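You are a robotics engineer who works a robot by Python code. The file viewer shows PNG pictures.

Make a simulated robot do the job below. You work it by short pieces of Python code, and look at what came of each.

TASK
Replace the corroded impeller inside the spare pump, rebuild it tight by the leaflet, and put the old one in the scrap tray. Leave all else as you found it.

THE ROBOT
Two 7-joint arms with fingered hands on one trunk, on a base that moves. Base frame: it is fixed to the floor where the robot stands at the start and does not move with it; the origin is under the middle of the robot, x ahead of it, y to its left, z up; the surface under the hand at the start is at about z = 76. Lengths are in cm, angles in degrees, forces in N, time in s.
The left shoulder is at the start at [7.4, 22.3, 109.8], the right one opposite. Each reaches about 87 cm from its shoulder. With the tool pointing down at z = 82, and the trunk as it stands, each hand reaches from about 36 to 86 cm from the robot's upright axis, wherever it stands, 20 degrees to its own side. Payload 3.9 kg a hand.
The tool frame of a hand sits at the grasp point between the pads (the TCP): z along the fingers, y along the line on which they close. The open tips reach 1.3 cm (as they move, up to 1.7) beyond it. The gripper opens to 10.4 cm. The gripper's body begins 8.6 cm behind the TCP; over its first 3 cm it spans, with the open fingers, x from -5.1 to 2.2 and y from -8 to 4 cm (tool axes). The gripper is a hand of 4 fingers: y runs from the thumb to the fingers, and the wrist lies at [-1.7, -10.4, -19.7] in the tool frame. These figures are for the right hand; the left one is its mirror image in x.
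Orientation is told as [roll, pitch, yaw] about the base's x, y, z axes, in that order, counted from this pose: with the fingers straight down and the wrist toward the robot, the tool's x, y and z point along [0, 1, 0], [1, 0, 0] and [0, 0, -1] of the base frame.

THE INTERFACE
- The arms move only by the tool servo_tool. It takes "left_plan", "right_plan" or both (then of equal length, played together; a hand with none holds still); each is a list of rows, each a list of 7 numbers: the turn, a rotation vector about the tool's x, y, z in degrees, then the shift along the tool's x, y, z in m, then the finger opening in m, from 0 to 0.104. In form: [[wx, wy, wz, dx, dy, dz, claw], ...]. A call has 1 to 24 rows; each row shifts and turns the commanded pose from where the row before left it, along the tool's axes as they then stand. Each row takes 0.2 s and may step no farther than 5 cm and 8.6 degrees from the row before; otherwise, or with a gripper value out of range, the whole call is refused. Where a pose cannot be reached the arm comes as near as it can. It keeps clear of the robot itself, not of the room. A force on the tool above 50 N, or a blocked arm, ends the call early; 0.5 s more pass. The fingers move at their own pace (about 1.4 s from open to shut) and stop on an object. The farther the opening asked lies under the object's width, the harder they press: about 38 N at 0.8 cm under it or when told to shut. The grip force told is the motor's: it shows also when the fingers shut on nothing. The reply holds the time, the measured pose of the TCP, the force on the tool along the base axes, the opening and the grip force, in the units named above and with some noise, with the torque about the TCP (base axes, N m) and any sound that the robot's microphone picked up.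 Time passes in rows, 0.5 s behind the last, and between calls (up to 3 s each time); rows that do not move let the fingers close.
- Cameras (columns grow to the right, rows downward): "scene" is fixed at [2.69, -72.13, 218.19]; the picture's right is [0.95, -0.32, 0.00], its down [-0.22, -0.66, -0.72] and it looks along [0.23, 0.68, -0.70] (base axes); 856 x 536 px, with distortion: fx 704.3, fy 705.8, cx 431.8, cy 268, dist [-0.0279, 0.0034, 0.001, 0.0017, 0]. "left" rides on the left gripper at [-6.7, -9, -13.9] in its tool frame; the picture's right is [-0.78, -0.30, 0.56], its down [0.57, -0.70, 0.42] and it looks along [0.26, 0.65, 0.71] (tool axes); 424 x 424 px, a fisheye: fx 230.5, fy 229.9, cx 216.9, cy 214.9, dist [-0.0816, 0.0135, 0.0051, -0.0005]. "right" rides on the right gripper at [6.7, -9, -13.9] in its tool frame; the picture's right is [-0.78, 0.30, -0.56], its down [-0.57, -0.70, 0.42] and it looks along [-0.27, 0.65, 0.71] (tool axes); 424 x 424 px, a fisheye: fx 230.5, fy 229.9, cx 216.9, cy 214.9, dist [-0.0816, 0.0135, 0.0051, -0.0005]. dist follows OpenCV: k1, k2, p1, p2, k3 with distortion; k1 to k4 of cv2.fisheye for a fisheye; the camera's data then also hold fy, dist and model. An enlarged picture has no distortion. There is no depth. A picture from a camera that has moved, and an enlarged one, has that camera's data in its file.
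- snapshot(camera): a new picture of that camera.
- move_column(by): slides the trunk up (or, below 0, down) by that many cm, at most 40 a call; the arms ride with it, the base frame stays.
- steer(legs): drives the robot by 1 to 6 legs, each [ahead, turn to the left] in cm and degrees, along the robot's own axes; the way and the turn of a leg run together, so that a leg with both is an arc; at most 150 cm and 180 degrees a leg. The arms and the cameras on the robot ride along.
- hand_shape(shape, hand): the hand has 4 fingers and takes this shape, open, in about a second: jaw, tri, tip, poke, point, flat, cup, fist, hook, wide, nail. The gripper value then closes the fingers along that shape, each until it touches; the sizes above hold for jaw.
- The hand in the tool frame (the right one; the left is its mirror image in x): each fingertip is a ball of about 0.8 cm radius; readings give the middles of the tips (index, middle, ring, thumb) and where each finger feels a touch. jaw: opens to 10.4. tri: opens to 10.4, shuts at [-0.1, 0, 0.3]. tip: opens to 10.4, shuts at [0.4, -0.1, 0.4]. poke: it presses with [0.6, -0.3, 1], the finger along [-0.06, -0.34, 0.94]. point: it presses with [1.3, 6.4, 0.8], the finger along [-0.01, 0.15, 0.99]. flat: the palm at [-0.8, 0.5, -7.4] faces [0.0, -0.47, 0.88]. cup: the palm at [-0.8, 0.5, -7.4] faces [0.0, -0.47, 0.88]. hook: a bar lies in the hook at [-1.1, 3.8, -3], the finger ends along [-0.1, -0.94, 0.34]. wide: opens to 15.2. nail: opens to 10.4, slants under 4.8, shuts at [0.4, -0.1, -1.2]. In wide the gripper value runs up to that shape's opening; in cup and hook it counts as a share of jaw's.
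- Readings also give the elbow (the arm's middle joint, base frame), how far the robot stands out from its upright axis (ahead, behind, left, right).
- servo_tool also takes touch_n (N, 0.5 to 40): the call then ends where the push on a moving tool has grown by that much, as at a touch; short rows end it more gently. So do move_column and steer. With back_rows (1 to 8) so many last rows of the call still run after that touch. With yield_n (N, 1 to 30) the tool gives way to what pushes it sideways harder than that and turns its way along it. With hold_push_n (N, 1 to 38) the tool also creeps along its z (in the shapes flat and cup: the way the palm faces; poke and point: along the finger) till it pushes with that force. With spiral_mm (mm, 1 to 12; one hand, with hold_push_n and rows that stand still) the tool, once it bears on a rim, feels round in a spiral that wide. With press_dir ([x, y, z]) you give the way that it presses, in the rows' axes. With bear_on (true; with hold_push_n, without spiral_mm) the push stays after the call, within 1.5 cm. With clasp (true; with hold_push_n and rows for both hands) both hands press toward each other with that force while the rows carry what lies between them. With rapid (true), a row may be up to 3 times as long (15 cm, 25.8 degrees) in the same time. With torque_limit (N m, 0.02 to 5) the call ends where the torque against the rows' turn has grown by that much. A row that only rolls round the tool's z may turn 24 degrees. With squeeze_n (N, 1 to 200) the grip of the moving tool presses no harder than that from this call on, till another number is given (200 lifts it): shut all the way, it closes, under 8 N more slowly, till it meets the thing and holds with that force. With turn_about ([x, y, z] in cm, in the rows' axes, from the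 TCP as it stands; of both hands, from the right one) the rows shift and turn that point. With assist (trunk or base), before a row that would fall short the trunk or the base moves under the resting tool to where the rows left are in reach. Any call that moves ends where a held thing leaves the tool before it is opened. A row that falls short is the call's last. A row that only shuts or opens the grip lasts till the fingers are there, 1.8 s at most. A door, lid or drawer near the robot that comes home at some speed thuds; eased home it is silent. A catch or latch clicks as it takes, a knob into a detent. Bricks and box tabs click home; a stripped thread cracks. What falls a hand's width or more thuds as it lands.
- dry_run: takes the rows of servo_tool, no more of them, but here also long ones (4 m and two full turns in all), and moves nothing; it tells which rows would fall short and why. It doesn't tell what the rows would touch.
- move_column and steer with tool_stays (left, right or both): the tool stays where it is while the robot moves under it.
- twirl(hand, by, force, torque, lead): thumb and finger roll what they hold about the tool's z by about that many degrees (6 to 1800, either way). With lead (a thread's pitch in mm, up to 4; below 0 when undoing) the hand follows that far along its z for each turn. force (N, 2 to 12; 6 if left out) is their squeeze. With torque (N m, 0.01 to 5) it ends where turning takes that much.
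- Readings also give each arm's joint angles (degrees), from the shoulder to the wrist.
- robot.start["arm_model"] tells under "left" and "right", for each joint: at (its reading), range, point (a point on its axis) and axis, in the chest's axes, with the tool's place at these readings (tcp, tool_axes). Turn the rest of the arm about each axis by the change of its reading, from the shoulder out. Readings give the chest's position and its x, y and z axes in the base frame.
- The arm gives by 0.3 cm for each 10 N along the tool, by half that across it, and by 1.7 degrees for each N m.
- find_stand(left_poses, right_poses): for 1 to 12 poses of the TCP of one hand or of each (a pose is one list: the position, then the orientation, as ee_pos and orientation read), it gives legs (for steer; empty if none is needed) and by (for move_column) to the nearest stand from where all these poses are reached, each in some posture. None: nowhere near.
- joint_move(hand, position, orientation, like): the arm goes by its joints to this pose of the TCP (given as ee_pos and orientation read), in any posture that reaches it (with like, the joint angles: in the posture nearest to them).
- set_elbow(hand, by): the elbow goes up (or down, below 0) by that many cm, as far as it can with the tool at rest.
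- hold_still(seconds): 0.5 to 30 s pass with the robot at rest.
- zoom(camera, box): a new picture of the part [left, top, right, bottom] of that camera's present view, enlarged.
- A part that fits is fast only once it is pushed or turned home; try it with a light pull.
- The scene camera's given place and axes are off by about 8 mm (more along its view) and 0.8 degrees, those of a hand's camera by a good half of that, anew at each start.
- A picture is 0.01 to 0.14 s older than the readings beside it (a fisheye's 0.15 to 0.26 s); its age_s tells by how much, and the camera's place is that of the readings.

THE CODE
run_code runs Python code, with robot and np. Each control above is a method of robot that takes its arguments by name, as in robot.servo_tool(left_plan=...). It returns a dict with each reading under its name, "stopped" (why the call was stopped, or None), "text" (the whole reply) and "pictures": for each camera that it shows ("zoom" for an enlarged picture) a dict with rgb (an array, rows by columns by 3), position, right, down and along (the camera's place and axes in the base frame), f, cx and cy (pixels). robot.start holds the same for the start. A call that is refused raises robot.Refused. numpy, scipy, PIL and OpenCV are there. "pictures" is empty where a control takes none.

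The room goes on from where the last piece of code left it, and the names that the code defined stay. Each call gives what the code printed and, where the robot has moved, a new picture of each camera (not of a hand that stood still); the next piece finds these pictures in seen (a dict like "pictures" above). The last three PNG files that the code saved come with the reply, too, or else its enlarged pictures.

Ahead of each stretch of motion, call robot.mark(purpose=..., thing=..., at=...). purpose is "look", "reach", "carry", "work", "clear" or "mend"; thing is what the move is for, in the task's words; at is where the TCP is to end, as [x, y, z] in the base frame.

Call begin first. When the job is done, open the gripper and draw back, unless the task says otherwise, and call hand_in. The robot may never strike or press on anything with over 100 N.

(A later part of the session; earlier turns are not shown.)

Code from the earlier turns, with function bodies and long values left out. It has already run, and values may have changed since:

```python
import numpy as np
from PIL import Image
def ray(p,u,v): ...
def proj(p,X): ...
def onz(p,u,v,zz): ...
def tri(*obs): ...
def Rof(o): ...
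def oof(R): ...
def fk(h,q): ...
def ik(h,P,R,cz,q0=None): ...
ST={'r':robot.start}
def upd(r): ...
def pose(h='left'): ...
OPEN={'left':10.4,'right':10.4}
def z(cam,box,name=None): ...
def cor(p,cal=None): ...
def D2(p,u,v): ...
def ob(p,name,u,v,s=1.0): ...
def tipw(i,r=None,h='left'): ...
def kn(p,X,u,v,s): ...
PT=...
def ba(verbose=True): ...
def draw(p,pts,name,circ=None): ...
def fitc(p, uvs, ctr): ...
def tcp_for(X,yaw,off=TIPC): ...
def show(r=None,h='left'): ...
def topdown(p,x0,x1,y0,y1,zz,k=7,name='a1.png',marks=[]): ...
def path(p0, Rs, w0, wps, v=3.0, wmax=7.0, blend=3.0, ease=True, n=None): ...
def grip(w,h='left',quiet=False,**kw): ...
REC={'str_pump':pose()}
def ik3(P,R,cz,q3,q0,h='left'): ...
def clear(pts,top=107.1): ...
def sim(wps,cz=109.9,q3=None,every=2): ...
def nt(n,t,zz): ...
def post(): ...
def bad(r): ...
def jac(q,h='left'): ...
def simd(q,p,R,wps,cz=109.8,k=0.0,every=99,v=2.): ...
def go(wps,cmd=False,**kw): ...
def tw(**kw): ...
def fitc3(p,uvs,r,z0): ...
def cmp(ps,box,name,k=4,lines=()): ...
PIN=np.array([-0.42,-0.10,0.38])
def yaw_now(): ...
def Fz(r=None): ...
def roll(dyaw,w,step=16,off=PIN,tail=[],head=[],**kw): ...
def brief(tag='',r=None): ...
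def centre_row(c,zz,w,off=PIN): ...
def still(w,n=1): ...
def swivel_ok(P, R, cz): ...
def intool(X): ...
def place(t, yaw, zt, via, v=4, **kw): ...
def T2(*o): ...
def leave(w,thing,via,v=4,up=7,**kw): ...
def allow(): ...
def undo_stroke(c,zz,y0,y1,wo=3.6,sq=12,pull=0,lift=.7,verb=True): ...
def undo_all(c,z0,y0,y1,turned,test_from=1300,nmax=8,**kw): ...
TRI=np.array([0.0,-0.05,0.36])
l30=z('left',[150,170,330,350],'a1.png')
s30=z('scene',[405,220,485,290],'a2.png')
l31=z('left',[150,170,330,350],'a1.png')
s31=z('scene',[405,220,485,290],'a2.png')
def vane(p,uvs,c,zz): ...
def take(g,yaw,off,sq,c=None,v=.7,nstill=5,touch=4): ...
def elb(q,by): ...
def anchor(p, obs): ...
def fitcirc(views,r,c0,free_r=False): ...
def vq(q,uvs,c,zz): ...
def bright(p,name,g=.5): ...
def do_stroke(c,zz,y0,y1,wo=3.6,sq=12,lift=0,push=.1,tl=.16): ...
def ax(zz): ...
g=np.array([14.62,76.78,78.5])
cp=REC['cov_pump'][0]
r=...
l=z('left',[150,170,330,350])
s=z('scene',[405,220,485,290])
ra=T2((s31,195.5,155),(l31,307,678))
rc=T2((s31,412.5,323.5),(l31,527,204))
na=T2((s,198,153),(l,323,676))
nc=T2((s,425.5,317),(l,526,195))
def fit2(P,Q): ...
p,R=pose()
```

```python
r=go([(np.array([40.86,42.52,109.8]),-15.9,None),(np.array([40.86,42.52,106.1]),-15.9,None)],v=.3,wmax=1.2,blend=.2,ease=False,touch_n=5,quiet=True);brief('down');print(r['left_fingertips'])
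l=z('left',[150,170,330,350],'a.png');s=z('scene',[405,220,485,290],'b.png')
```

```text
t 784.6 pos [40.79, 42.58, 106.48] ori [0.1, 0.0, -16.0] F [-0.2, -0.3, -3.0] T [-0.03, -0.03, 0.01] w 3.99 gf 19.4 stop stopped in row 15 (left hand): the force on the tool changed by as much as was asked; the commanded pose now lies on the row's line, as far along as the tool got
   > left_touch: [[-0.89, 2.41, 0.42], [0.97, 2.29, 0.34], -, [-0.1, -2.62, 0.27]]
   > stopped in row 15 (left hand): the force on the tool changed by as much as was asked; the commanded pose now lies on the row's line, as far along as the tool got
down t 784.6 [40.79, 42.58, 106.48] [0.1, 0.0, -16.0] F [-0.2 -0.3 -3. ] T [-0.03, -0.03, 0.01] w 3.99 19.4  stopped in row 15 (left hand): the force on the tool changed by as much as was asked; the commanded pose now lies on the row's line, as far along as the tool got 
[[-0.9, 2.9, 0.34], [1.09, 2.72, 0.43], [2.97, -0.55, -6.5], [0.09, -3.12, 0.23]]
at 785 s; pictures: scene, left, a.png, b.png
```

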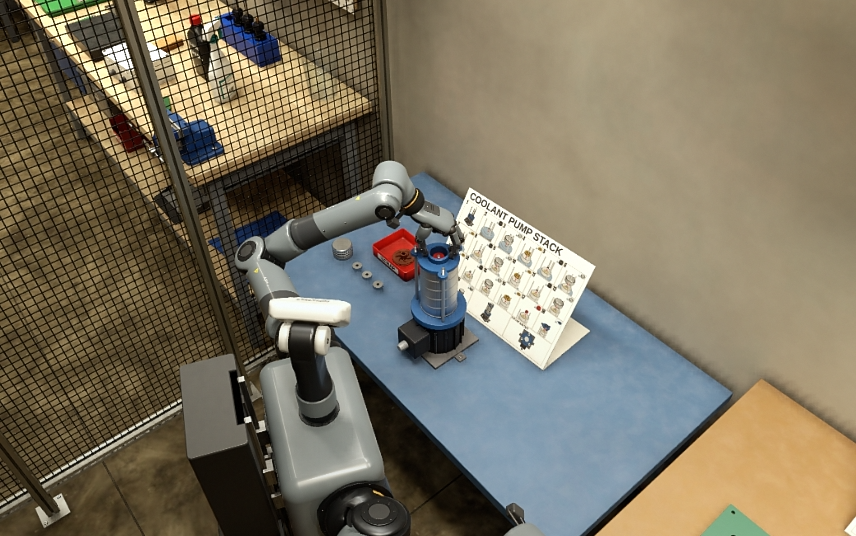

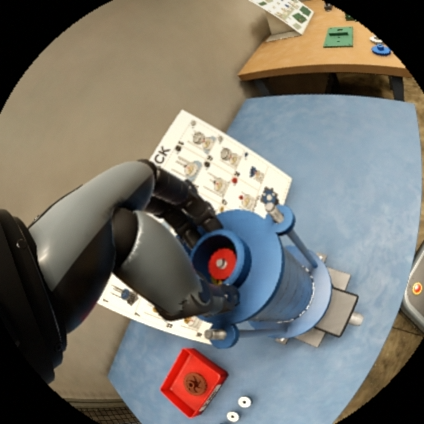

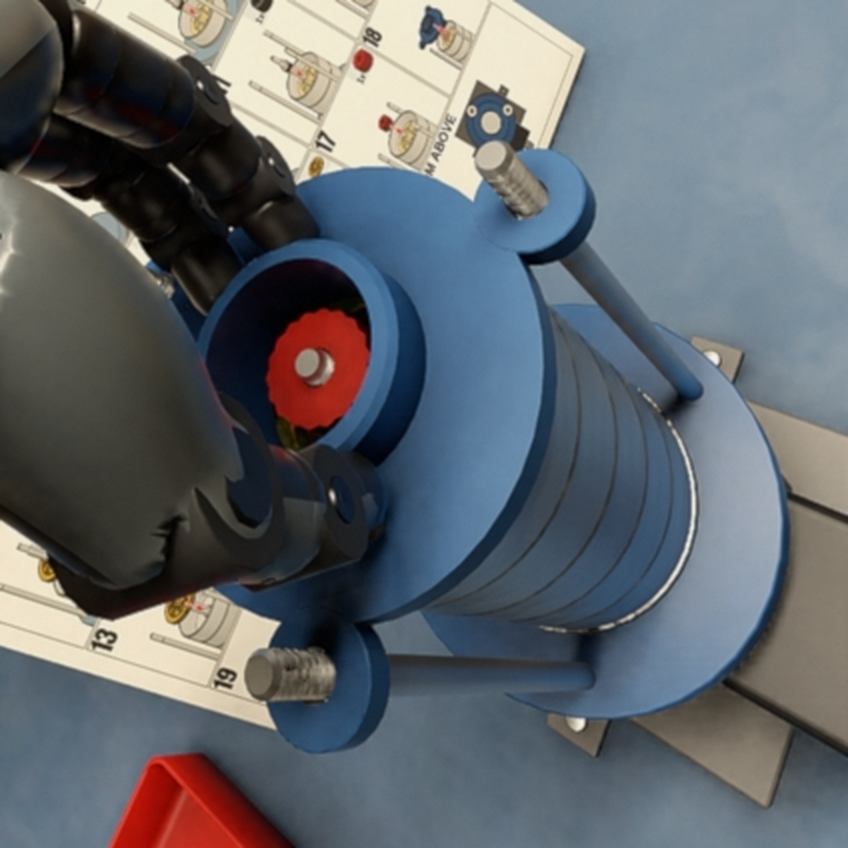

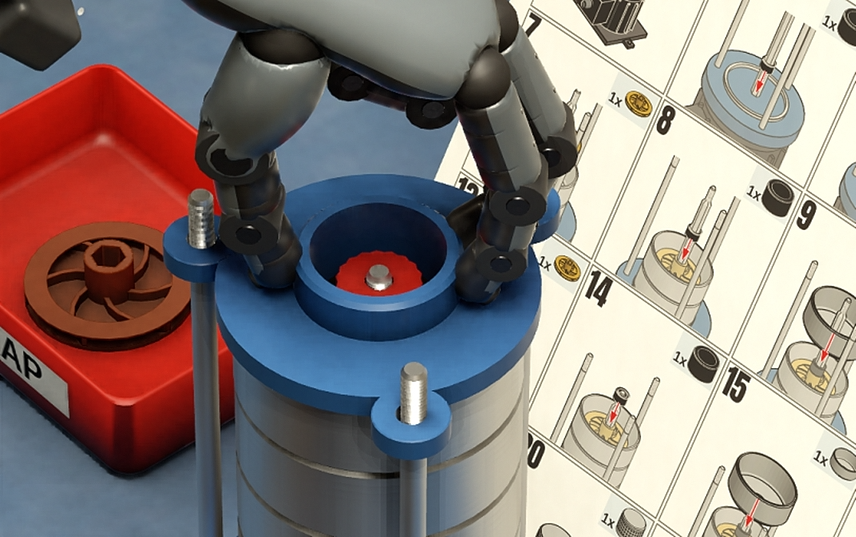

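```python
for k in ['s29','s30','l30','lcov','s_top']:
    q=globals()[k];print(k,q['rgb'].shape,q['f'],q['along'],q.get('pose',[None])[0])
print(s['f'],s['along'])
cmp([s30,s],[130,130,600,500],'a.png',k=2,lines=[303,420])
cmp([l30,l],[0,0,424,424],'b.png',k=2)
```

```text
s29 (537, 856, 3) 5408.8 [ 0.23  0.68 -0.7 ] None
s30 (537, 856, 3) 5408.8 [ 0.23  0.68 -0.7 ] None
l30 (424, 424, 3) 415.7 [ 0.7   0.1  -0.71] [ 40.86  42.48 106.44]
lcov (424, 424, 3) 415.7 [ 0.69  0.1  -0.71] [ 40.83  42.5  106.42]
s_top (537, 856, 3) 5045.8 [ 0.23  0.68 -0.7 ] None
5408.8 [ 0.23  0.68 -0.7 ]
at 785 s; pictures: a.png, b.png
```

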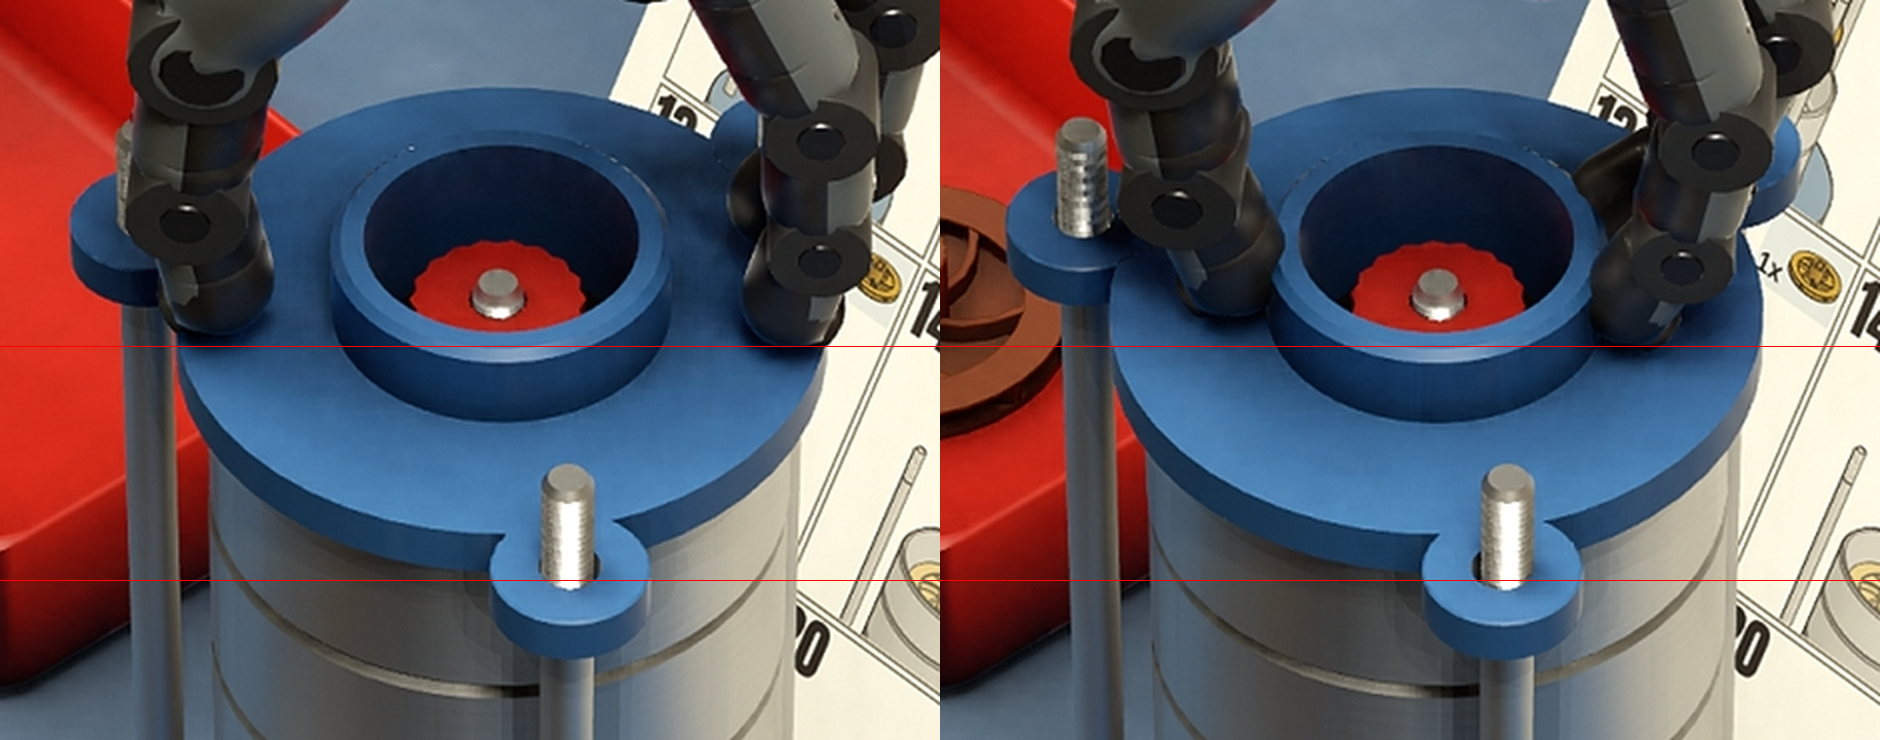

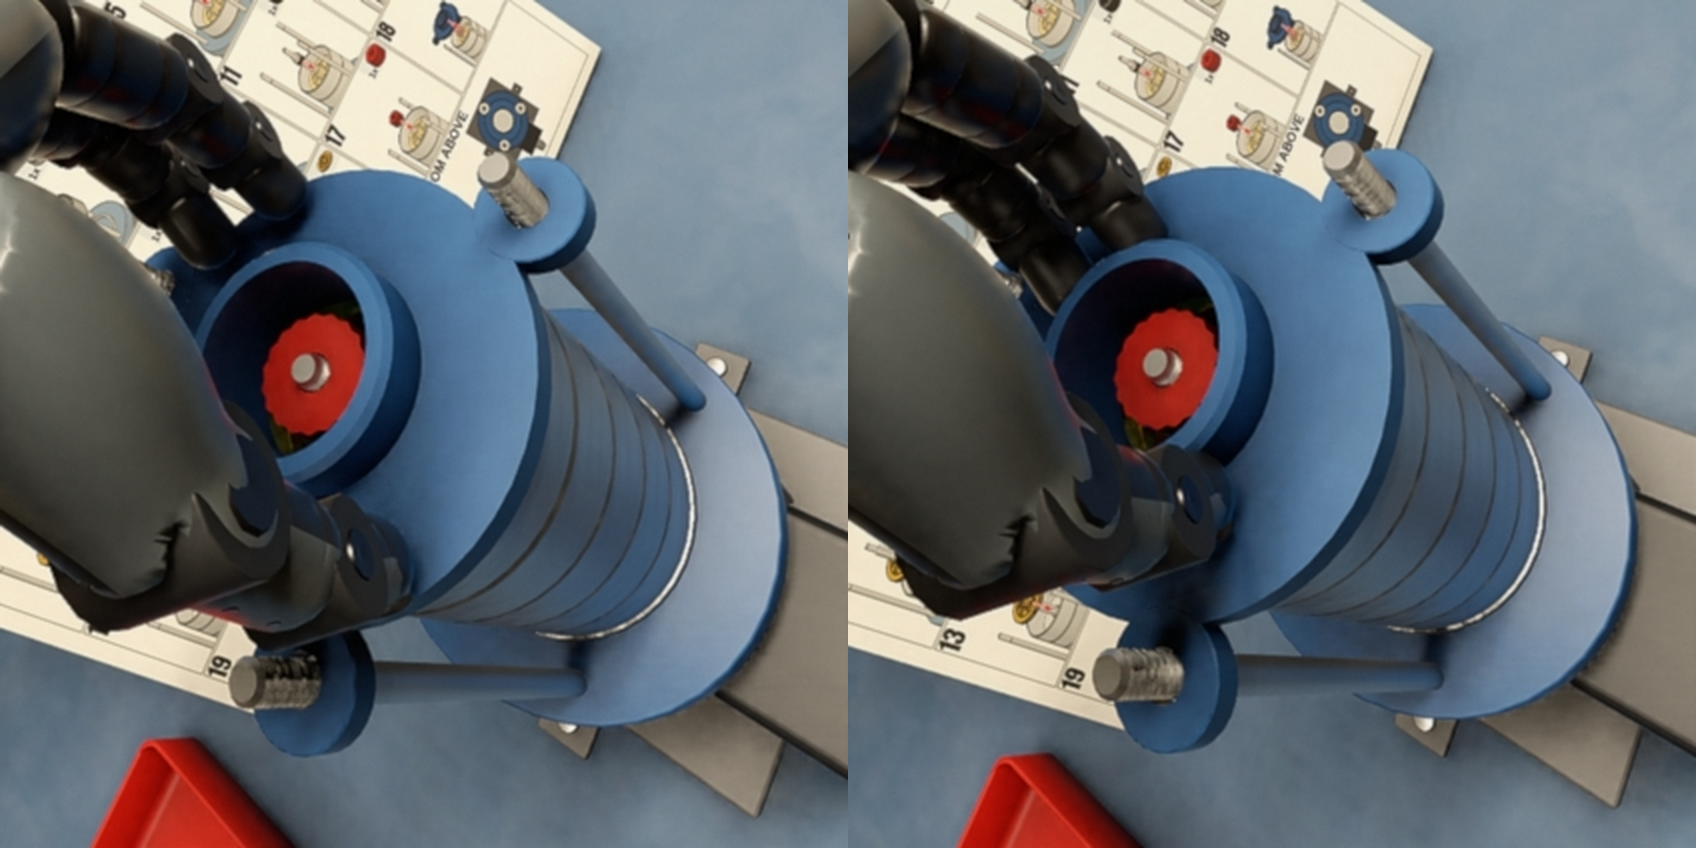

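```python
NT={'B':np.array([30.52,65.55]),'A':np.array([28.55,70.3]),'C':np.array([26.8,74.9])}
g=tcp_for(np.r_[NT['B'],77.12],45,PIN)
wps=leave(6.0,'blue cover',[(np.array([35,55,110.]),12,None),(np.array([31.5,63,97.]),35,None),(g+[0,0,6],45,None)],up=5.5)
robot.mark(purpose='reach',thing='thumb nut',at=g.tolist())
r=go(wps,v=4,blend=4,quiet=True);brief('hover');post()
if not bad(r):
    upd(robot.hand_shape(shape='tip',hand='left'));OPEN['left']=10.4;brief('tip')
l=z('left',[190,200,330,340],'a.png');s=z('scene',[405,220,485,290],'b.png');sCov=s;sT=z('scene',[285,228,395,298],'c.png')
```

```text
hover t 789.6 [30.01, 66.22, 83.51] [0.0, 0.2, 44.9] F [-0.2 -0.2  0.3] T [0.04, -0.02, -0.01] w 6.02 0.0   
   q [-44.2, 49.0, 42.1, 117.5, 45.2, -65.7, 34.4] el [-9.35, 43.69, 98.05] chest 110.24
tip t 790.5 [30.02, 66.2, 83.55] [0.0, 0.2, 44.9] F [0.1 0.2 0.3] T [-0.02, -0.03, 0.0] w 10.4 0.0
at 791 s; pictures: scene, left, a.png, b.png, c.png
```

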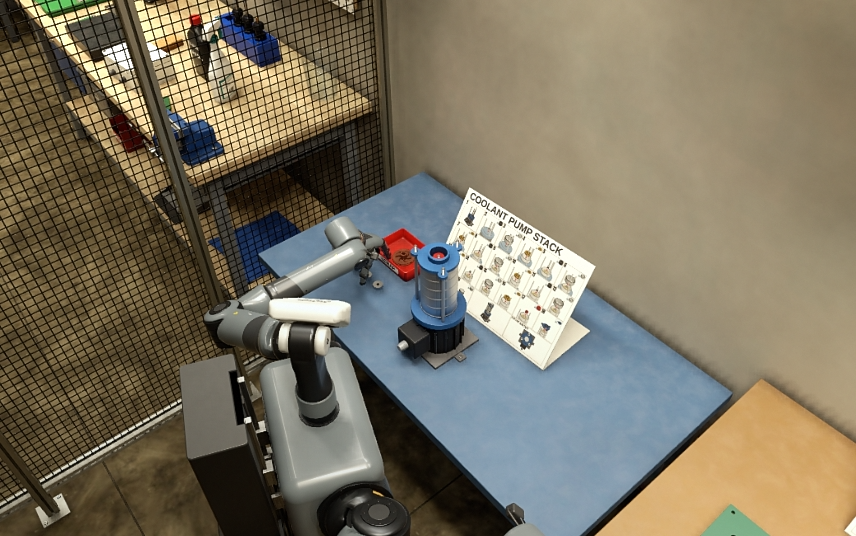

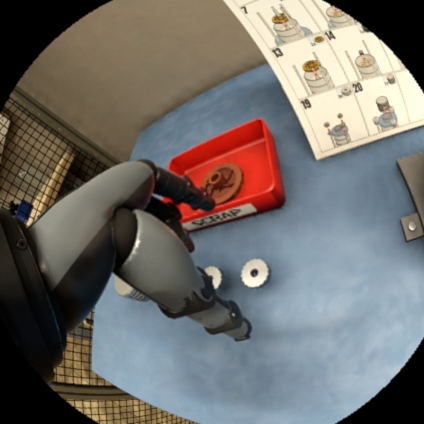

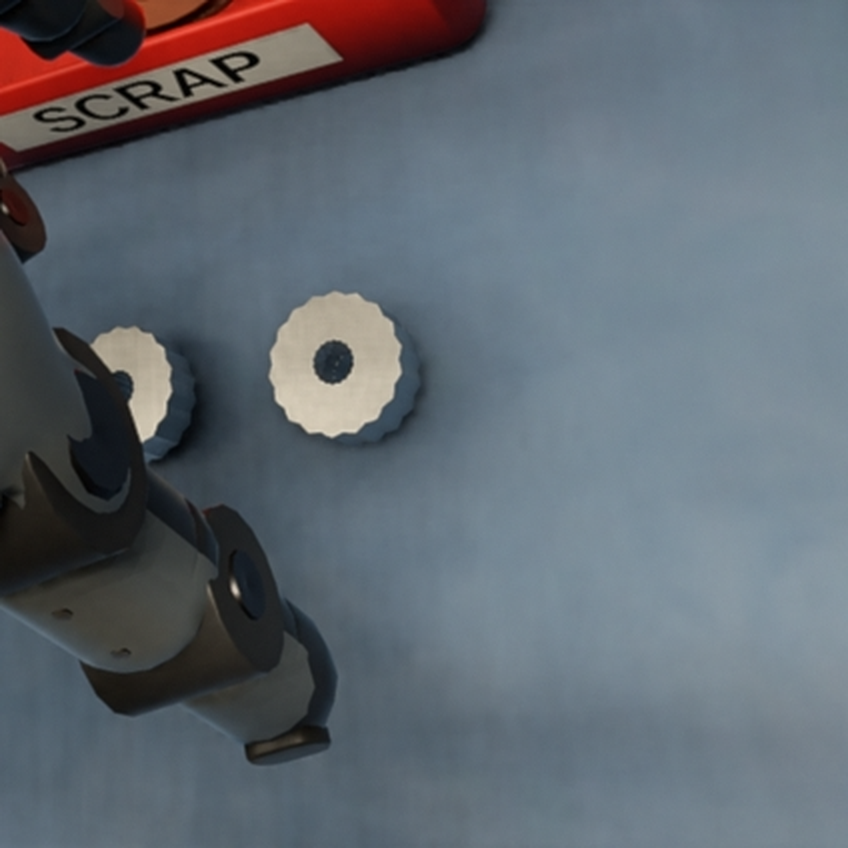

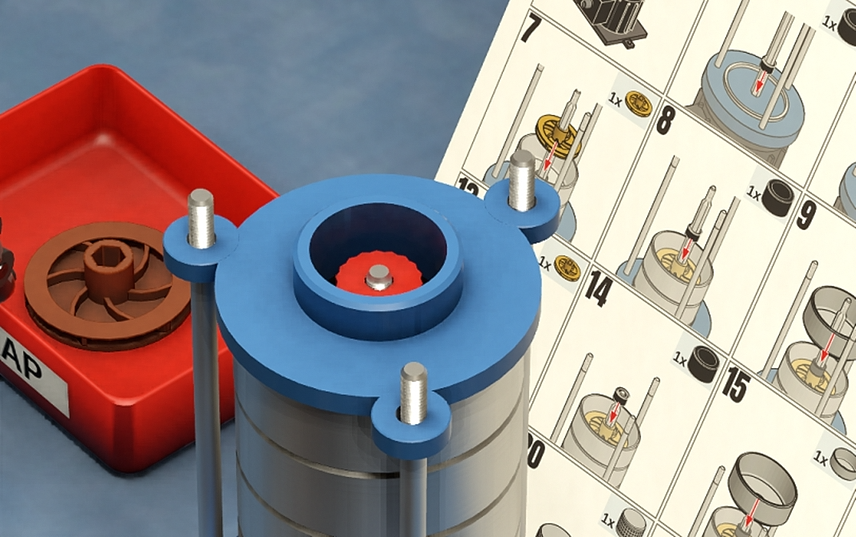

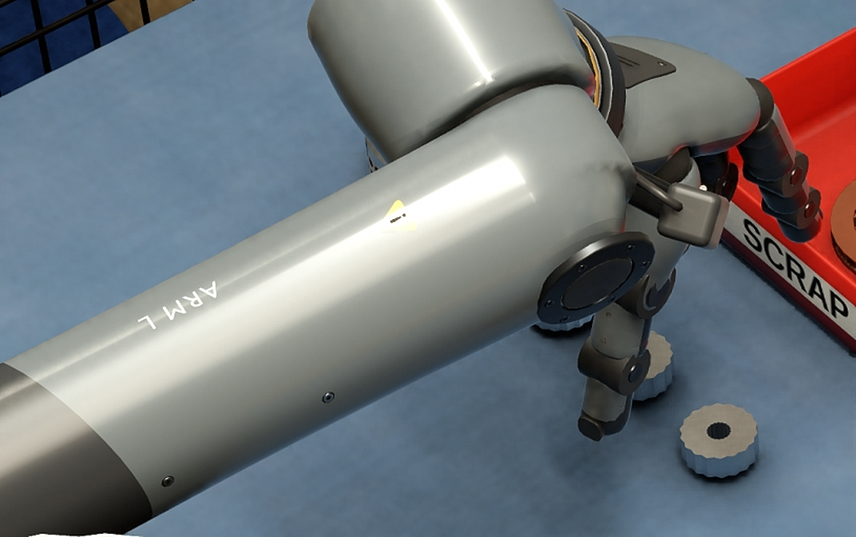

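```python
X=onz(cor(l),*D2(l,333,362),77.68);print(X,T2((sT,719,430.5),(l,333,362)))
if np.linalg.norm(X[:2]-NT['B'])<.5:
    NT['B']=X[:2]
    g=tcp_for(np.r_[NT['B'],77.12],45,PIN)
    r=go([(g+[0,0,2.2],45,4.0)],v=1.3,quiet=True);brief('above');print(r['left_fingertips'])
    if not bad(r): print(take(g,45,PIN,12,nstill=3))
l=z('left',[160,200,300,340],'a.png')
```

```text
[30.6  65.62 77.68] (array([30.61, 66.01, 76.96]), [0.06, 0.06])
above t 792.0 [30.45, 65.82, 79.7] [0.2, -0.3, 44.9] F [0.6 0.1 0. ] T [0.0, -0.03, 0.01] w 4.16 2.2   
[[-0.87, 2.27, 0.44], [1.05, -0.36, -4.7], [3.0, -0.66, -5.41], [-0.1, -3.23, 0.23]]
down t 793.3 [30.57, 66.01, 77.58] [0.0, 0.1, 45.4] F [-0.9 -0.6  0.1] T [0.02, 0.0, -0.01] w 4.07 0.1   
    [[-0.93, 2.69, 0.46], [1.05, -0.32, -4.53], [2.94, -0.67, -5.22], [0.01, -2.89, 0.36]] None
grip t 794.5 [30.28, 66.1, 77.43] [0.0, 0.1, 45.4] F [-0.23  0.29  0.36] T [-0.01, 0.0, -0.02] w 2.43 11.9   
    [[-0.78, 1.84, 0.41], [1.05, -0.32, -4.53], [2.98, -0.72, -5.41], [0.0, -2.21, 0.26]] [[-0.68, 1.25, 0.46], None, None, [-0.2, -1.58, 0.3]]
True
at 794 s; pictures: scene, left, a.png
```

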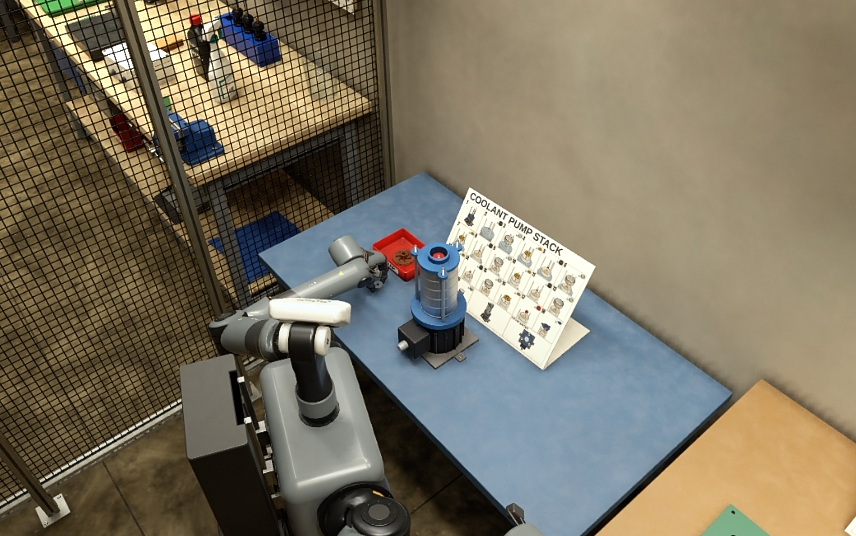

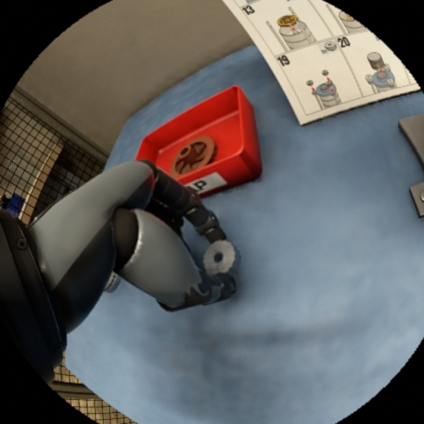

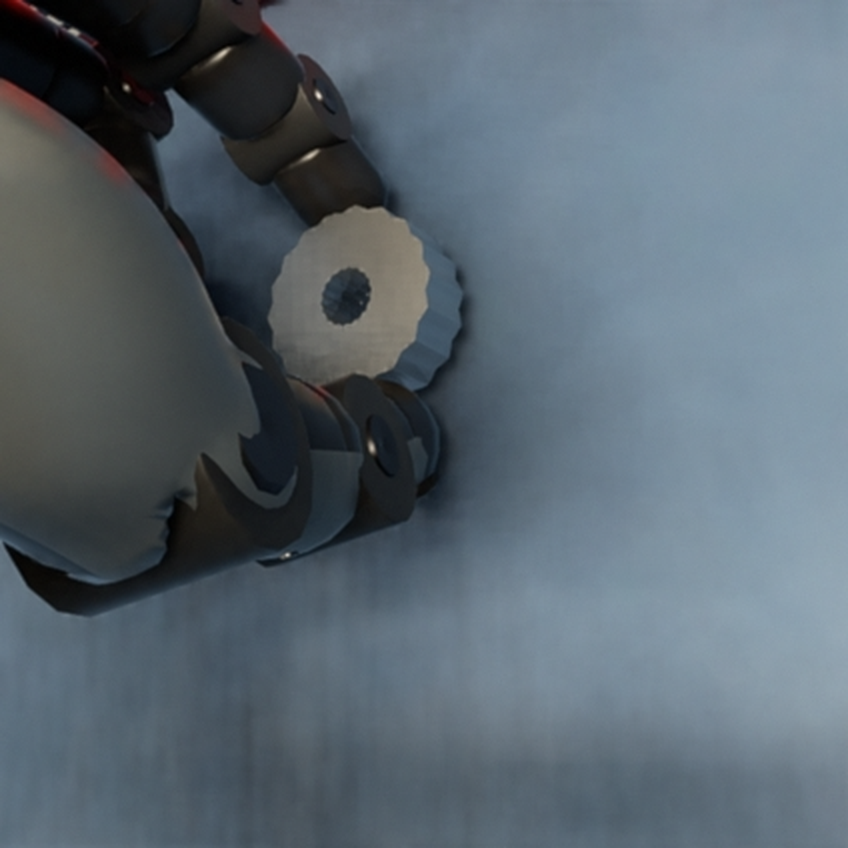

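```python
X=onz(cor(l),*D2(l,346,296),77.68);NOFF=intool(X);print(NOFF)
p,R=pose();ZB=p[2]-76.1;print(ZB)
def carry_nut(n,yaw,via):
    p,R=pose();t=tcp_for(np.r_[PT[n][:2],107.04+1.58+.55],yaw,NOFF)
    robot.mark(purpose='carry',thing='thumb nut',at=[float(t[0]),float(t[1]),107.0])
    r=go([(p+[0,0,8],45,None)]+via+[(t+[0,0,3],yaw,None),(t,yaw,None)],v=3.8,blend=4,still=1,quiet=True);brief('hover');post();print(t,r['left_fingertips'])
    return r
r=carry_nut('C',12,[(np.array([30,60,98.]),35,None),(np.array([33,50,112.5]),22,None)])
l=z('left',[150,170,330,350],'a.png');s=z('scene',[415,235,475,285],'b.png')
```

```text
[-0.51 -0.16 -0.25]
1.3300000000000125
hover t 798.6 [39.68, 37.01, 108.94] [0.0, -0.1, 11.7] F [ 0.5  0.5 -0.5] T [-0.01, 0.01, -0.01] w 2.32 12.3   
   q [-39.1, 85.3, 71.4, 140.4, 88.5, -87.5, 48.9] el [1.42, 50.96, 112.13] chest 110.07
[ 40.01  37.32 108.92] [[-0.85, 1.74, 0.34], [1.17, -0.26, -5.72], [3.06, -0.48, -6.42], [0.01, -1.85, 0.37]]
at 799 s; pictures: scene, left, a.png, b.png
```

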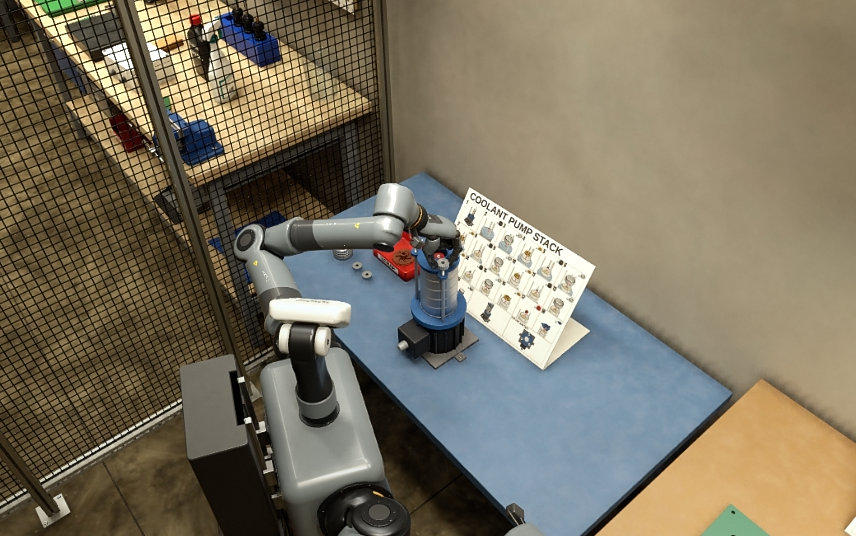

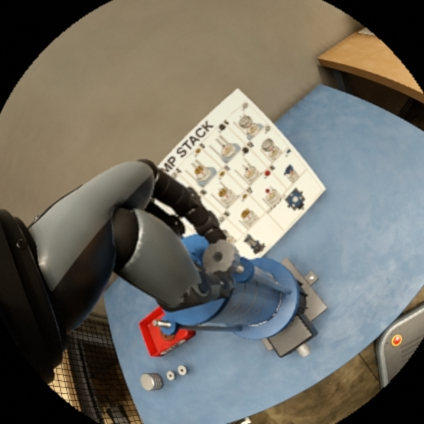

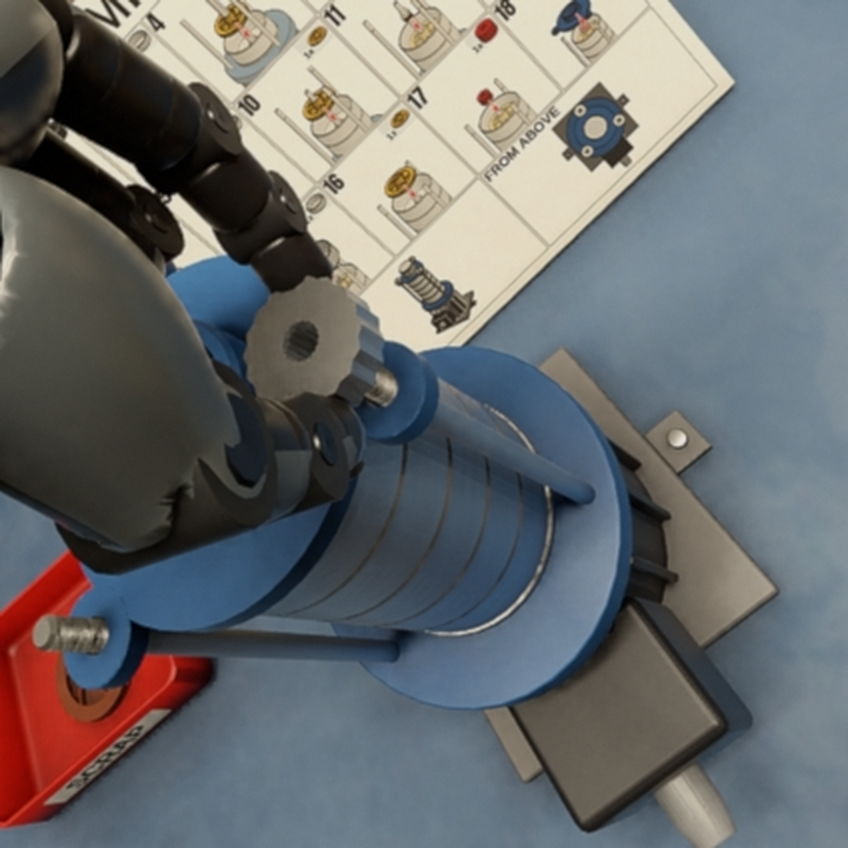

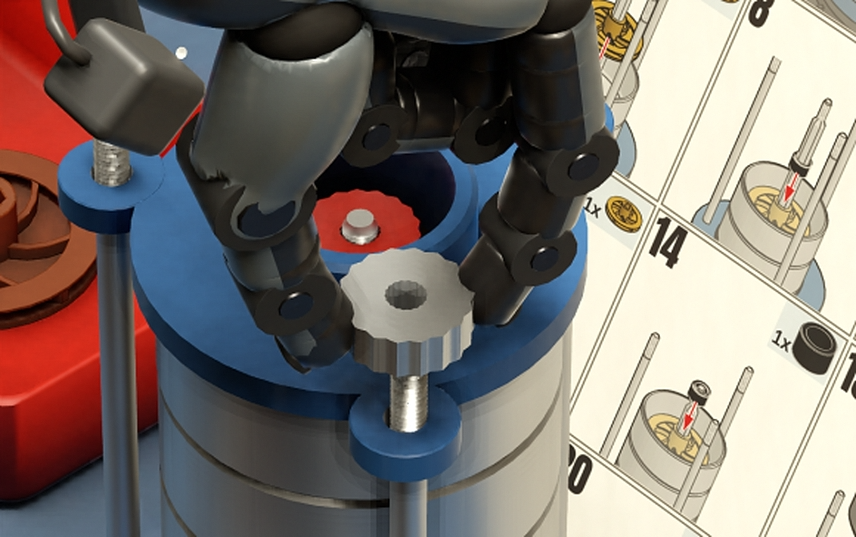

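```python
q,t=anchor(l,[('A',46,634)]);print(t)
print(tri((q,*D2(l,302,341)),(cor(s),405,295)),T2((l,302,341),(s,405,295)))
p,R=pose();print('by grip',p+R@NOFF,PT['C'])
print('stud in scene',proj(cor(s),PT['C']),proj(cor(s),PT['C']-[0,0,1.8]),proj(cor(s),PT['C']+[0,0,2.15]),proj(cor(s),PT['S']))
print('stud in left',np.array(proj(q,PT['C']-[0,0,1.84]))*2,np.array(proj(q,PT['C']+[0,0,2.15]))*2)
print(ST['r']['robot x, y, heading'])
```

```text
[0.12 0.03 0.06]
(array([ 39.82,  36.55, 109.19]), [0.02, 0.02]) (array([ 39.79,  36.59, 109.09]), [0.05, 0.05])
by grip [ 39.62  36.48 109.19] [ 39.96  36.78 107.05]
stud in scene [[408.22 358.9 ]] [[407.81 419.47]] [[408.71 285.31]] [[358.88 219.61]]
stud in left [[382.34 387.43]] [[291.93 338.71]]
[-0.19, -0.16, 0.1]
at 799 s; pictures: none, as the robot has not moved
```

```python
def lower_nut(dx,dy):
    p,R=pose();y=yaw_now();a=p+[dx,dy,-.2]
    r=go([(a,y,None),(np.r_[a[:2],106.6],y,None)],v=.2,blend=.1,ease=False,touch_n=3,quiet=True);brief('down');print(r['left_fingertips']);return r
r=lower_nut(.16,.24)
l=z('left',[150,170,330,350],'a.png');s=z('scene',[415,235,475,285],'b.png')
```

```text
t 801.7 pos [39.85, 37.34, 107.03] ori [0.0, -0.1, 11.7] F [-0.7, -2.7, 0.6] T [-0.04, 0.0, -0.05] w 2.32 gf 12.3 stop stopped in row 13 (left hand): the force on the tool changed by as much as was asked; the commanded pose now lies on the row's line, as far along as the tool got
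   > left_touch: [[-0.68, 1.32, 0.42], -, -, [-0.19, -1.43, 0.27]]
   > stopped in row 13 (left hand): the force on the tool changed by as much as was asked; the commanded pose now lies on the row's line, as far along as the tool got
down t 801.7 [39.85, 37.34, 107.03] [0.0, -0.1, 11.7] F [-0.7 -2.7  0.6] T [-0.04, 0.0, -0.05] w 2.32 12.3  stopped in row 13 (left hand): the force on the tool changed by as much as was asked; the commanded pose now lies on the row's line, as far along as the tool got 
[[-0.85, 1.74, 0.34], [1.17, -0.26, -5.72], [3.06, -0.48, -6.42], [0.01, -1.85, 0.37]]
at 802 s; pictures: scene, left, a.png, b.png
```

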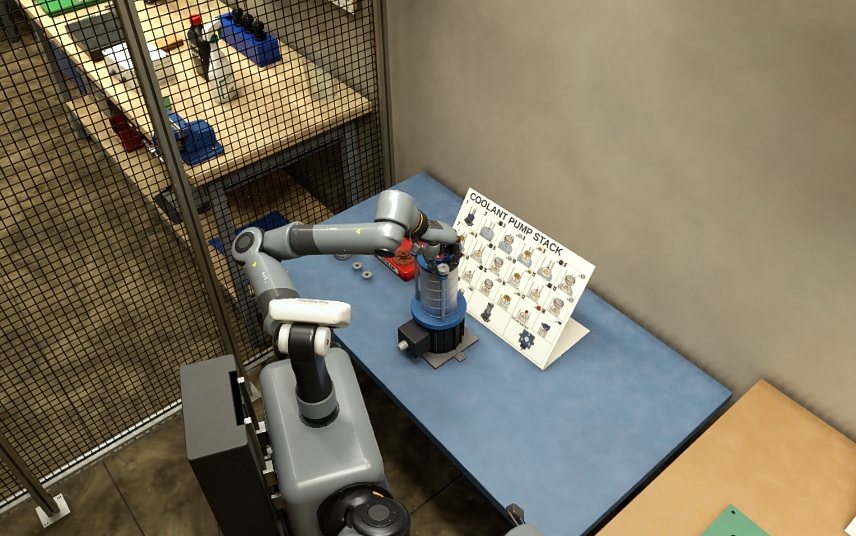

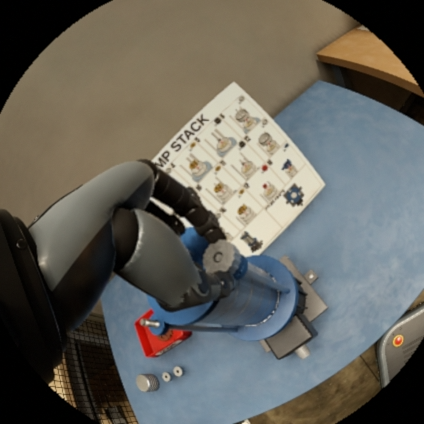

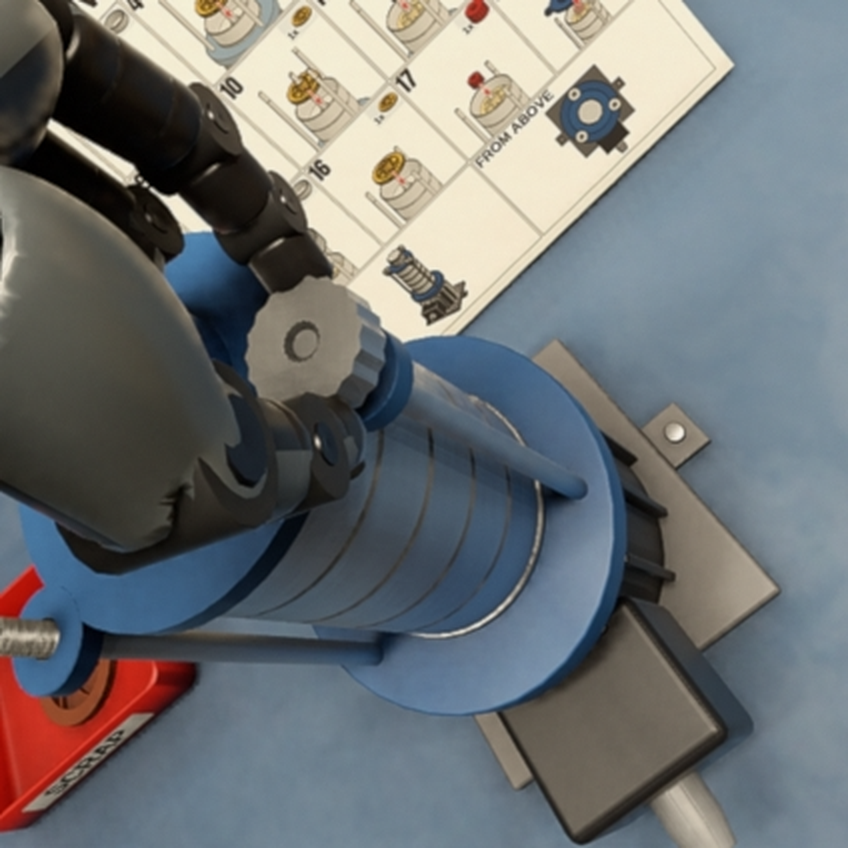

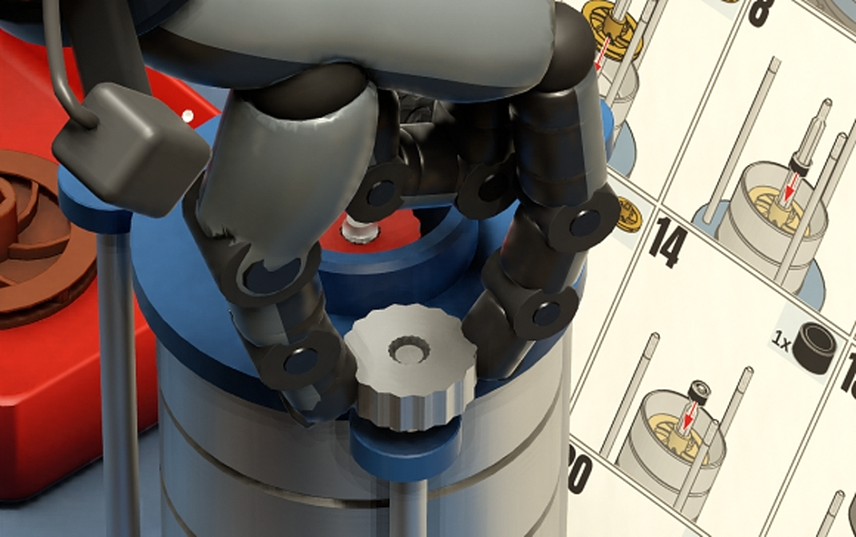

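```python
DN={}
def first_turn(n,y1):
    p,R=pose();robot.mark(purpose='work',thing='thumb nut',at=[float(p[0]),float(p[1]),106.5])
    ya=yaw_now();r=roll(y1-ya,0,off=(NOFF+PIN)/2,head=[[0,0,0,0,0,.001,0]],torque_limit=.16);brief('first');DN[n]=ya-yaw_now();return r
def strokes(n,y0,y1,k,sq=12,tl=.16):
    for i in range(k):
        zz=max(106.15,106.72-DN[n]/360*.135)
        o=do_stroke(PT[n],zz,y0,y1,wo=3.6,sq=sq,lift=float(np.clip(106.85-zz,0,.7)),tl=tl,push=.07 if zz>106.25 else .02)
        if o is None: return None
        DN[n]+=o[0]
        if o[1] or ST['r']['left_wrist_torque'][2]>.14: return 'tight'
    return 'ok'
r=first_turn('C',-125)
if not bad(r): print(strokes('C',70,-125,2),DN)
l=z('left',[150,170,330,350],'a.png');s=z('scene',[415,235,475,285],'b.png')
```

```text
first t 804.3 [40.29, 36.61, 107.04] [0.3, 0.0, -125.0] F [ 3.6 -0.2  0.6] T [-0.01, 0.03, 0.0] w 2.31 12.0   
turn t 813.5 [40.07, 36.39, 106.94] [0.2, -0.2, -124.6] F [-1.1  0.6  1.7] T [-0.02, 0.04, 0.04] w 2.23 11.7   
turn t 823.2 [40.25, 36.49, 107.02] [-0.1, 0.0, -125.0] F [ 2.8 -1.2  0.4] T [0.0, -0.02, 0.03] w 2.25 11.6   
ok {'C': 525.9}
at 823 s; pictures: scene, left, a.png, b.png
```

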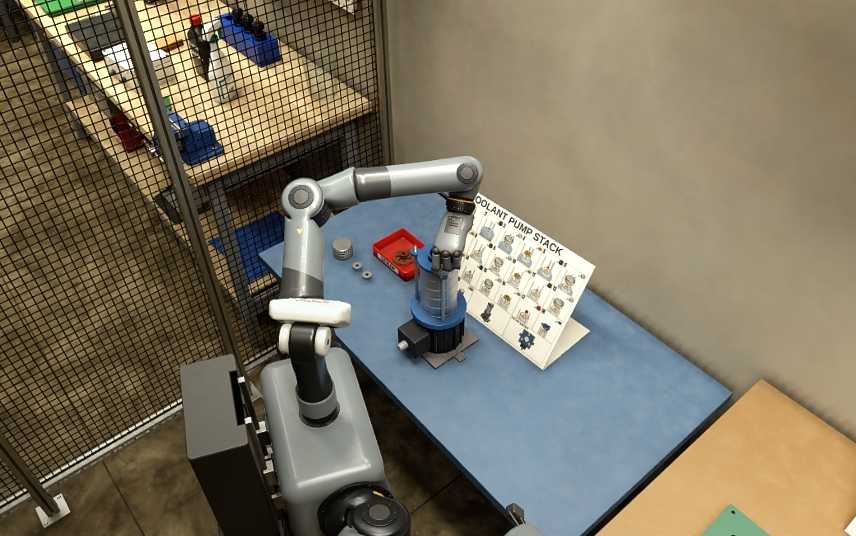

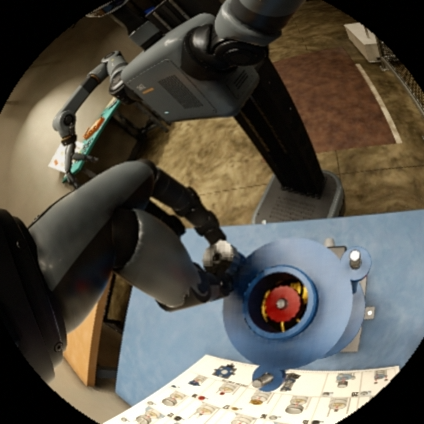

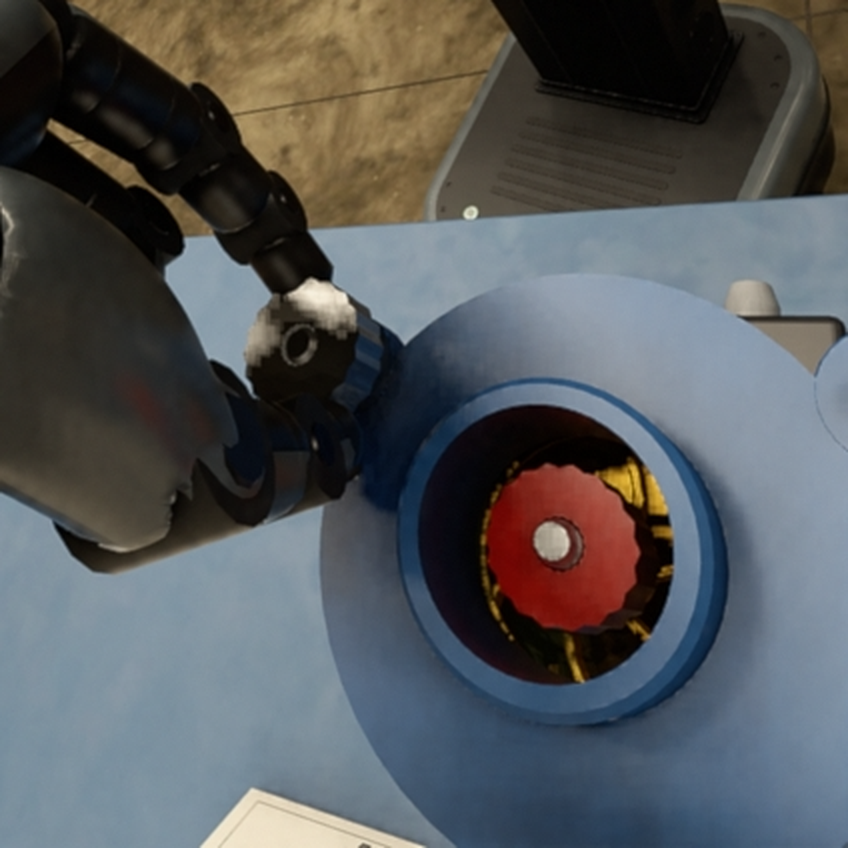

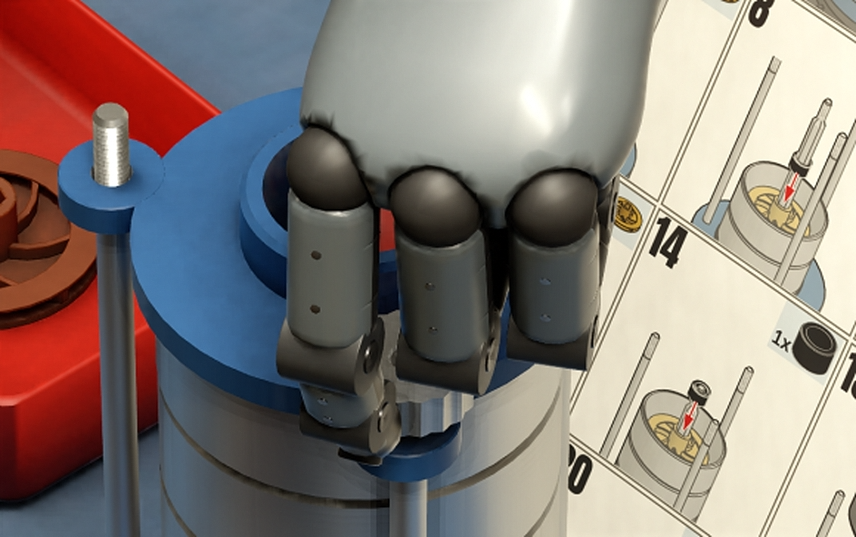

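```python
o=strokes('C',70,-125,4);print(o,DN)
if o=='ok': o=strokes('C',70,-125,1,sq=20,tl=.2);print(o,DN)
l=z('left',[160,200,300,340],'a.png');s=z('scene',[415,235,475,285],'b.png');print(allow())
```

```text
turn t 832.3 [40.37, 36.49, 106.78] [0.1, -0.2, -125.2] F [-0.9 -0.2  0.7] T [-0.01, 0.04, 0.02] w 2.3 12.2   
turn t 841.4 [40.25, 36.44, 106.74] [-0.1, -0.3, -124.9] F [-0.5 -0.1 -0.2] T [0.0, -0.01, 0.03] w 2.23 11.9   
turn t 850.7 [40.28, 36.48, 106.65] [-0.1, -0.3, -124.9] F [-1.1 -1.9 -0.8] T [-0.02, 0.02, 0.03] w 2.14 12.3   
turn t 860.3 [40.3, 36.42, 106.61] [0.1, -0.5, -124.5] F [ 0.5  2.5 -0.1] T [-0.01, -0.01, 0.0] w 2.02 12.2   
ok {'C': 1305.4}
turn t 869.2 [40.36, 36.42, 106.56] [0.2, -0.4, -124.9] F [-1.7  1.5  0.8] T [0.01, -0.01, 0.08] w 2.14 19.9   
ok {'C': 1500.1000000000001}
[' [70.0, -270.0]']
at 869 s; pictures: scene, left, a.png, b.png
```

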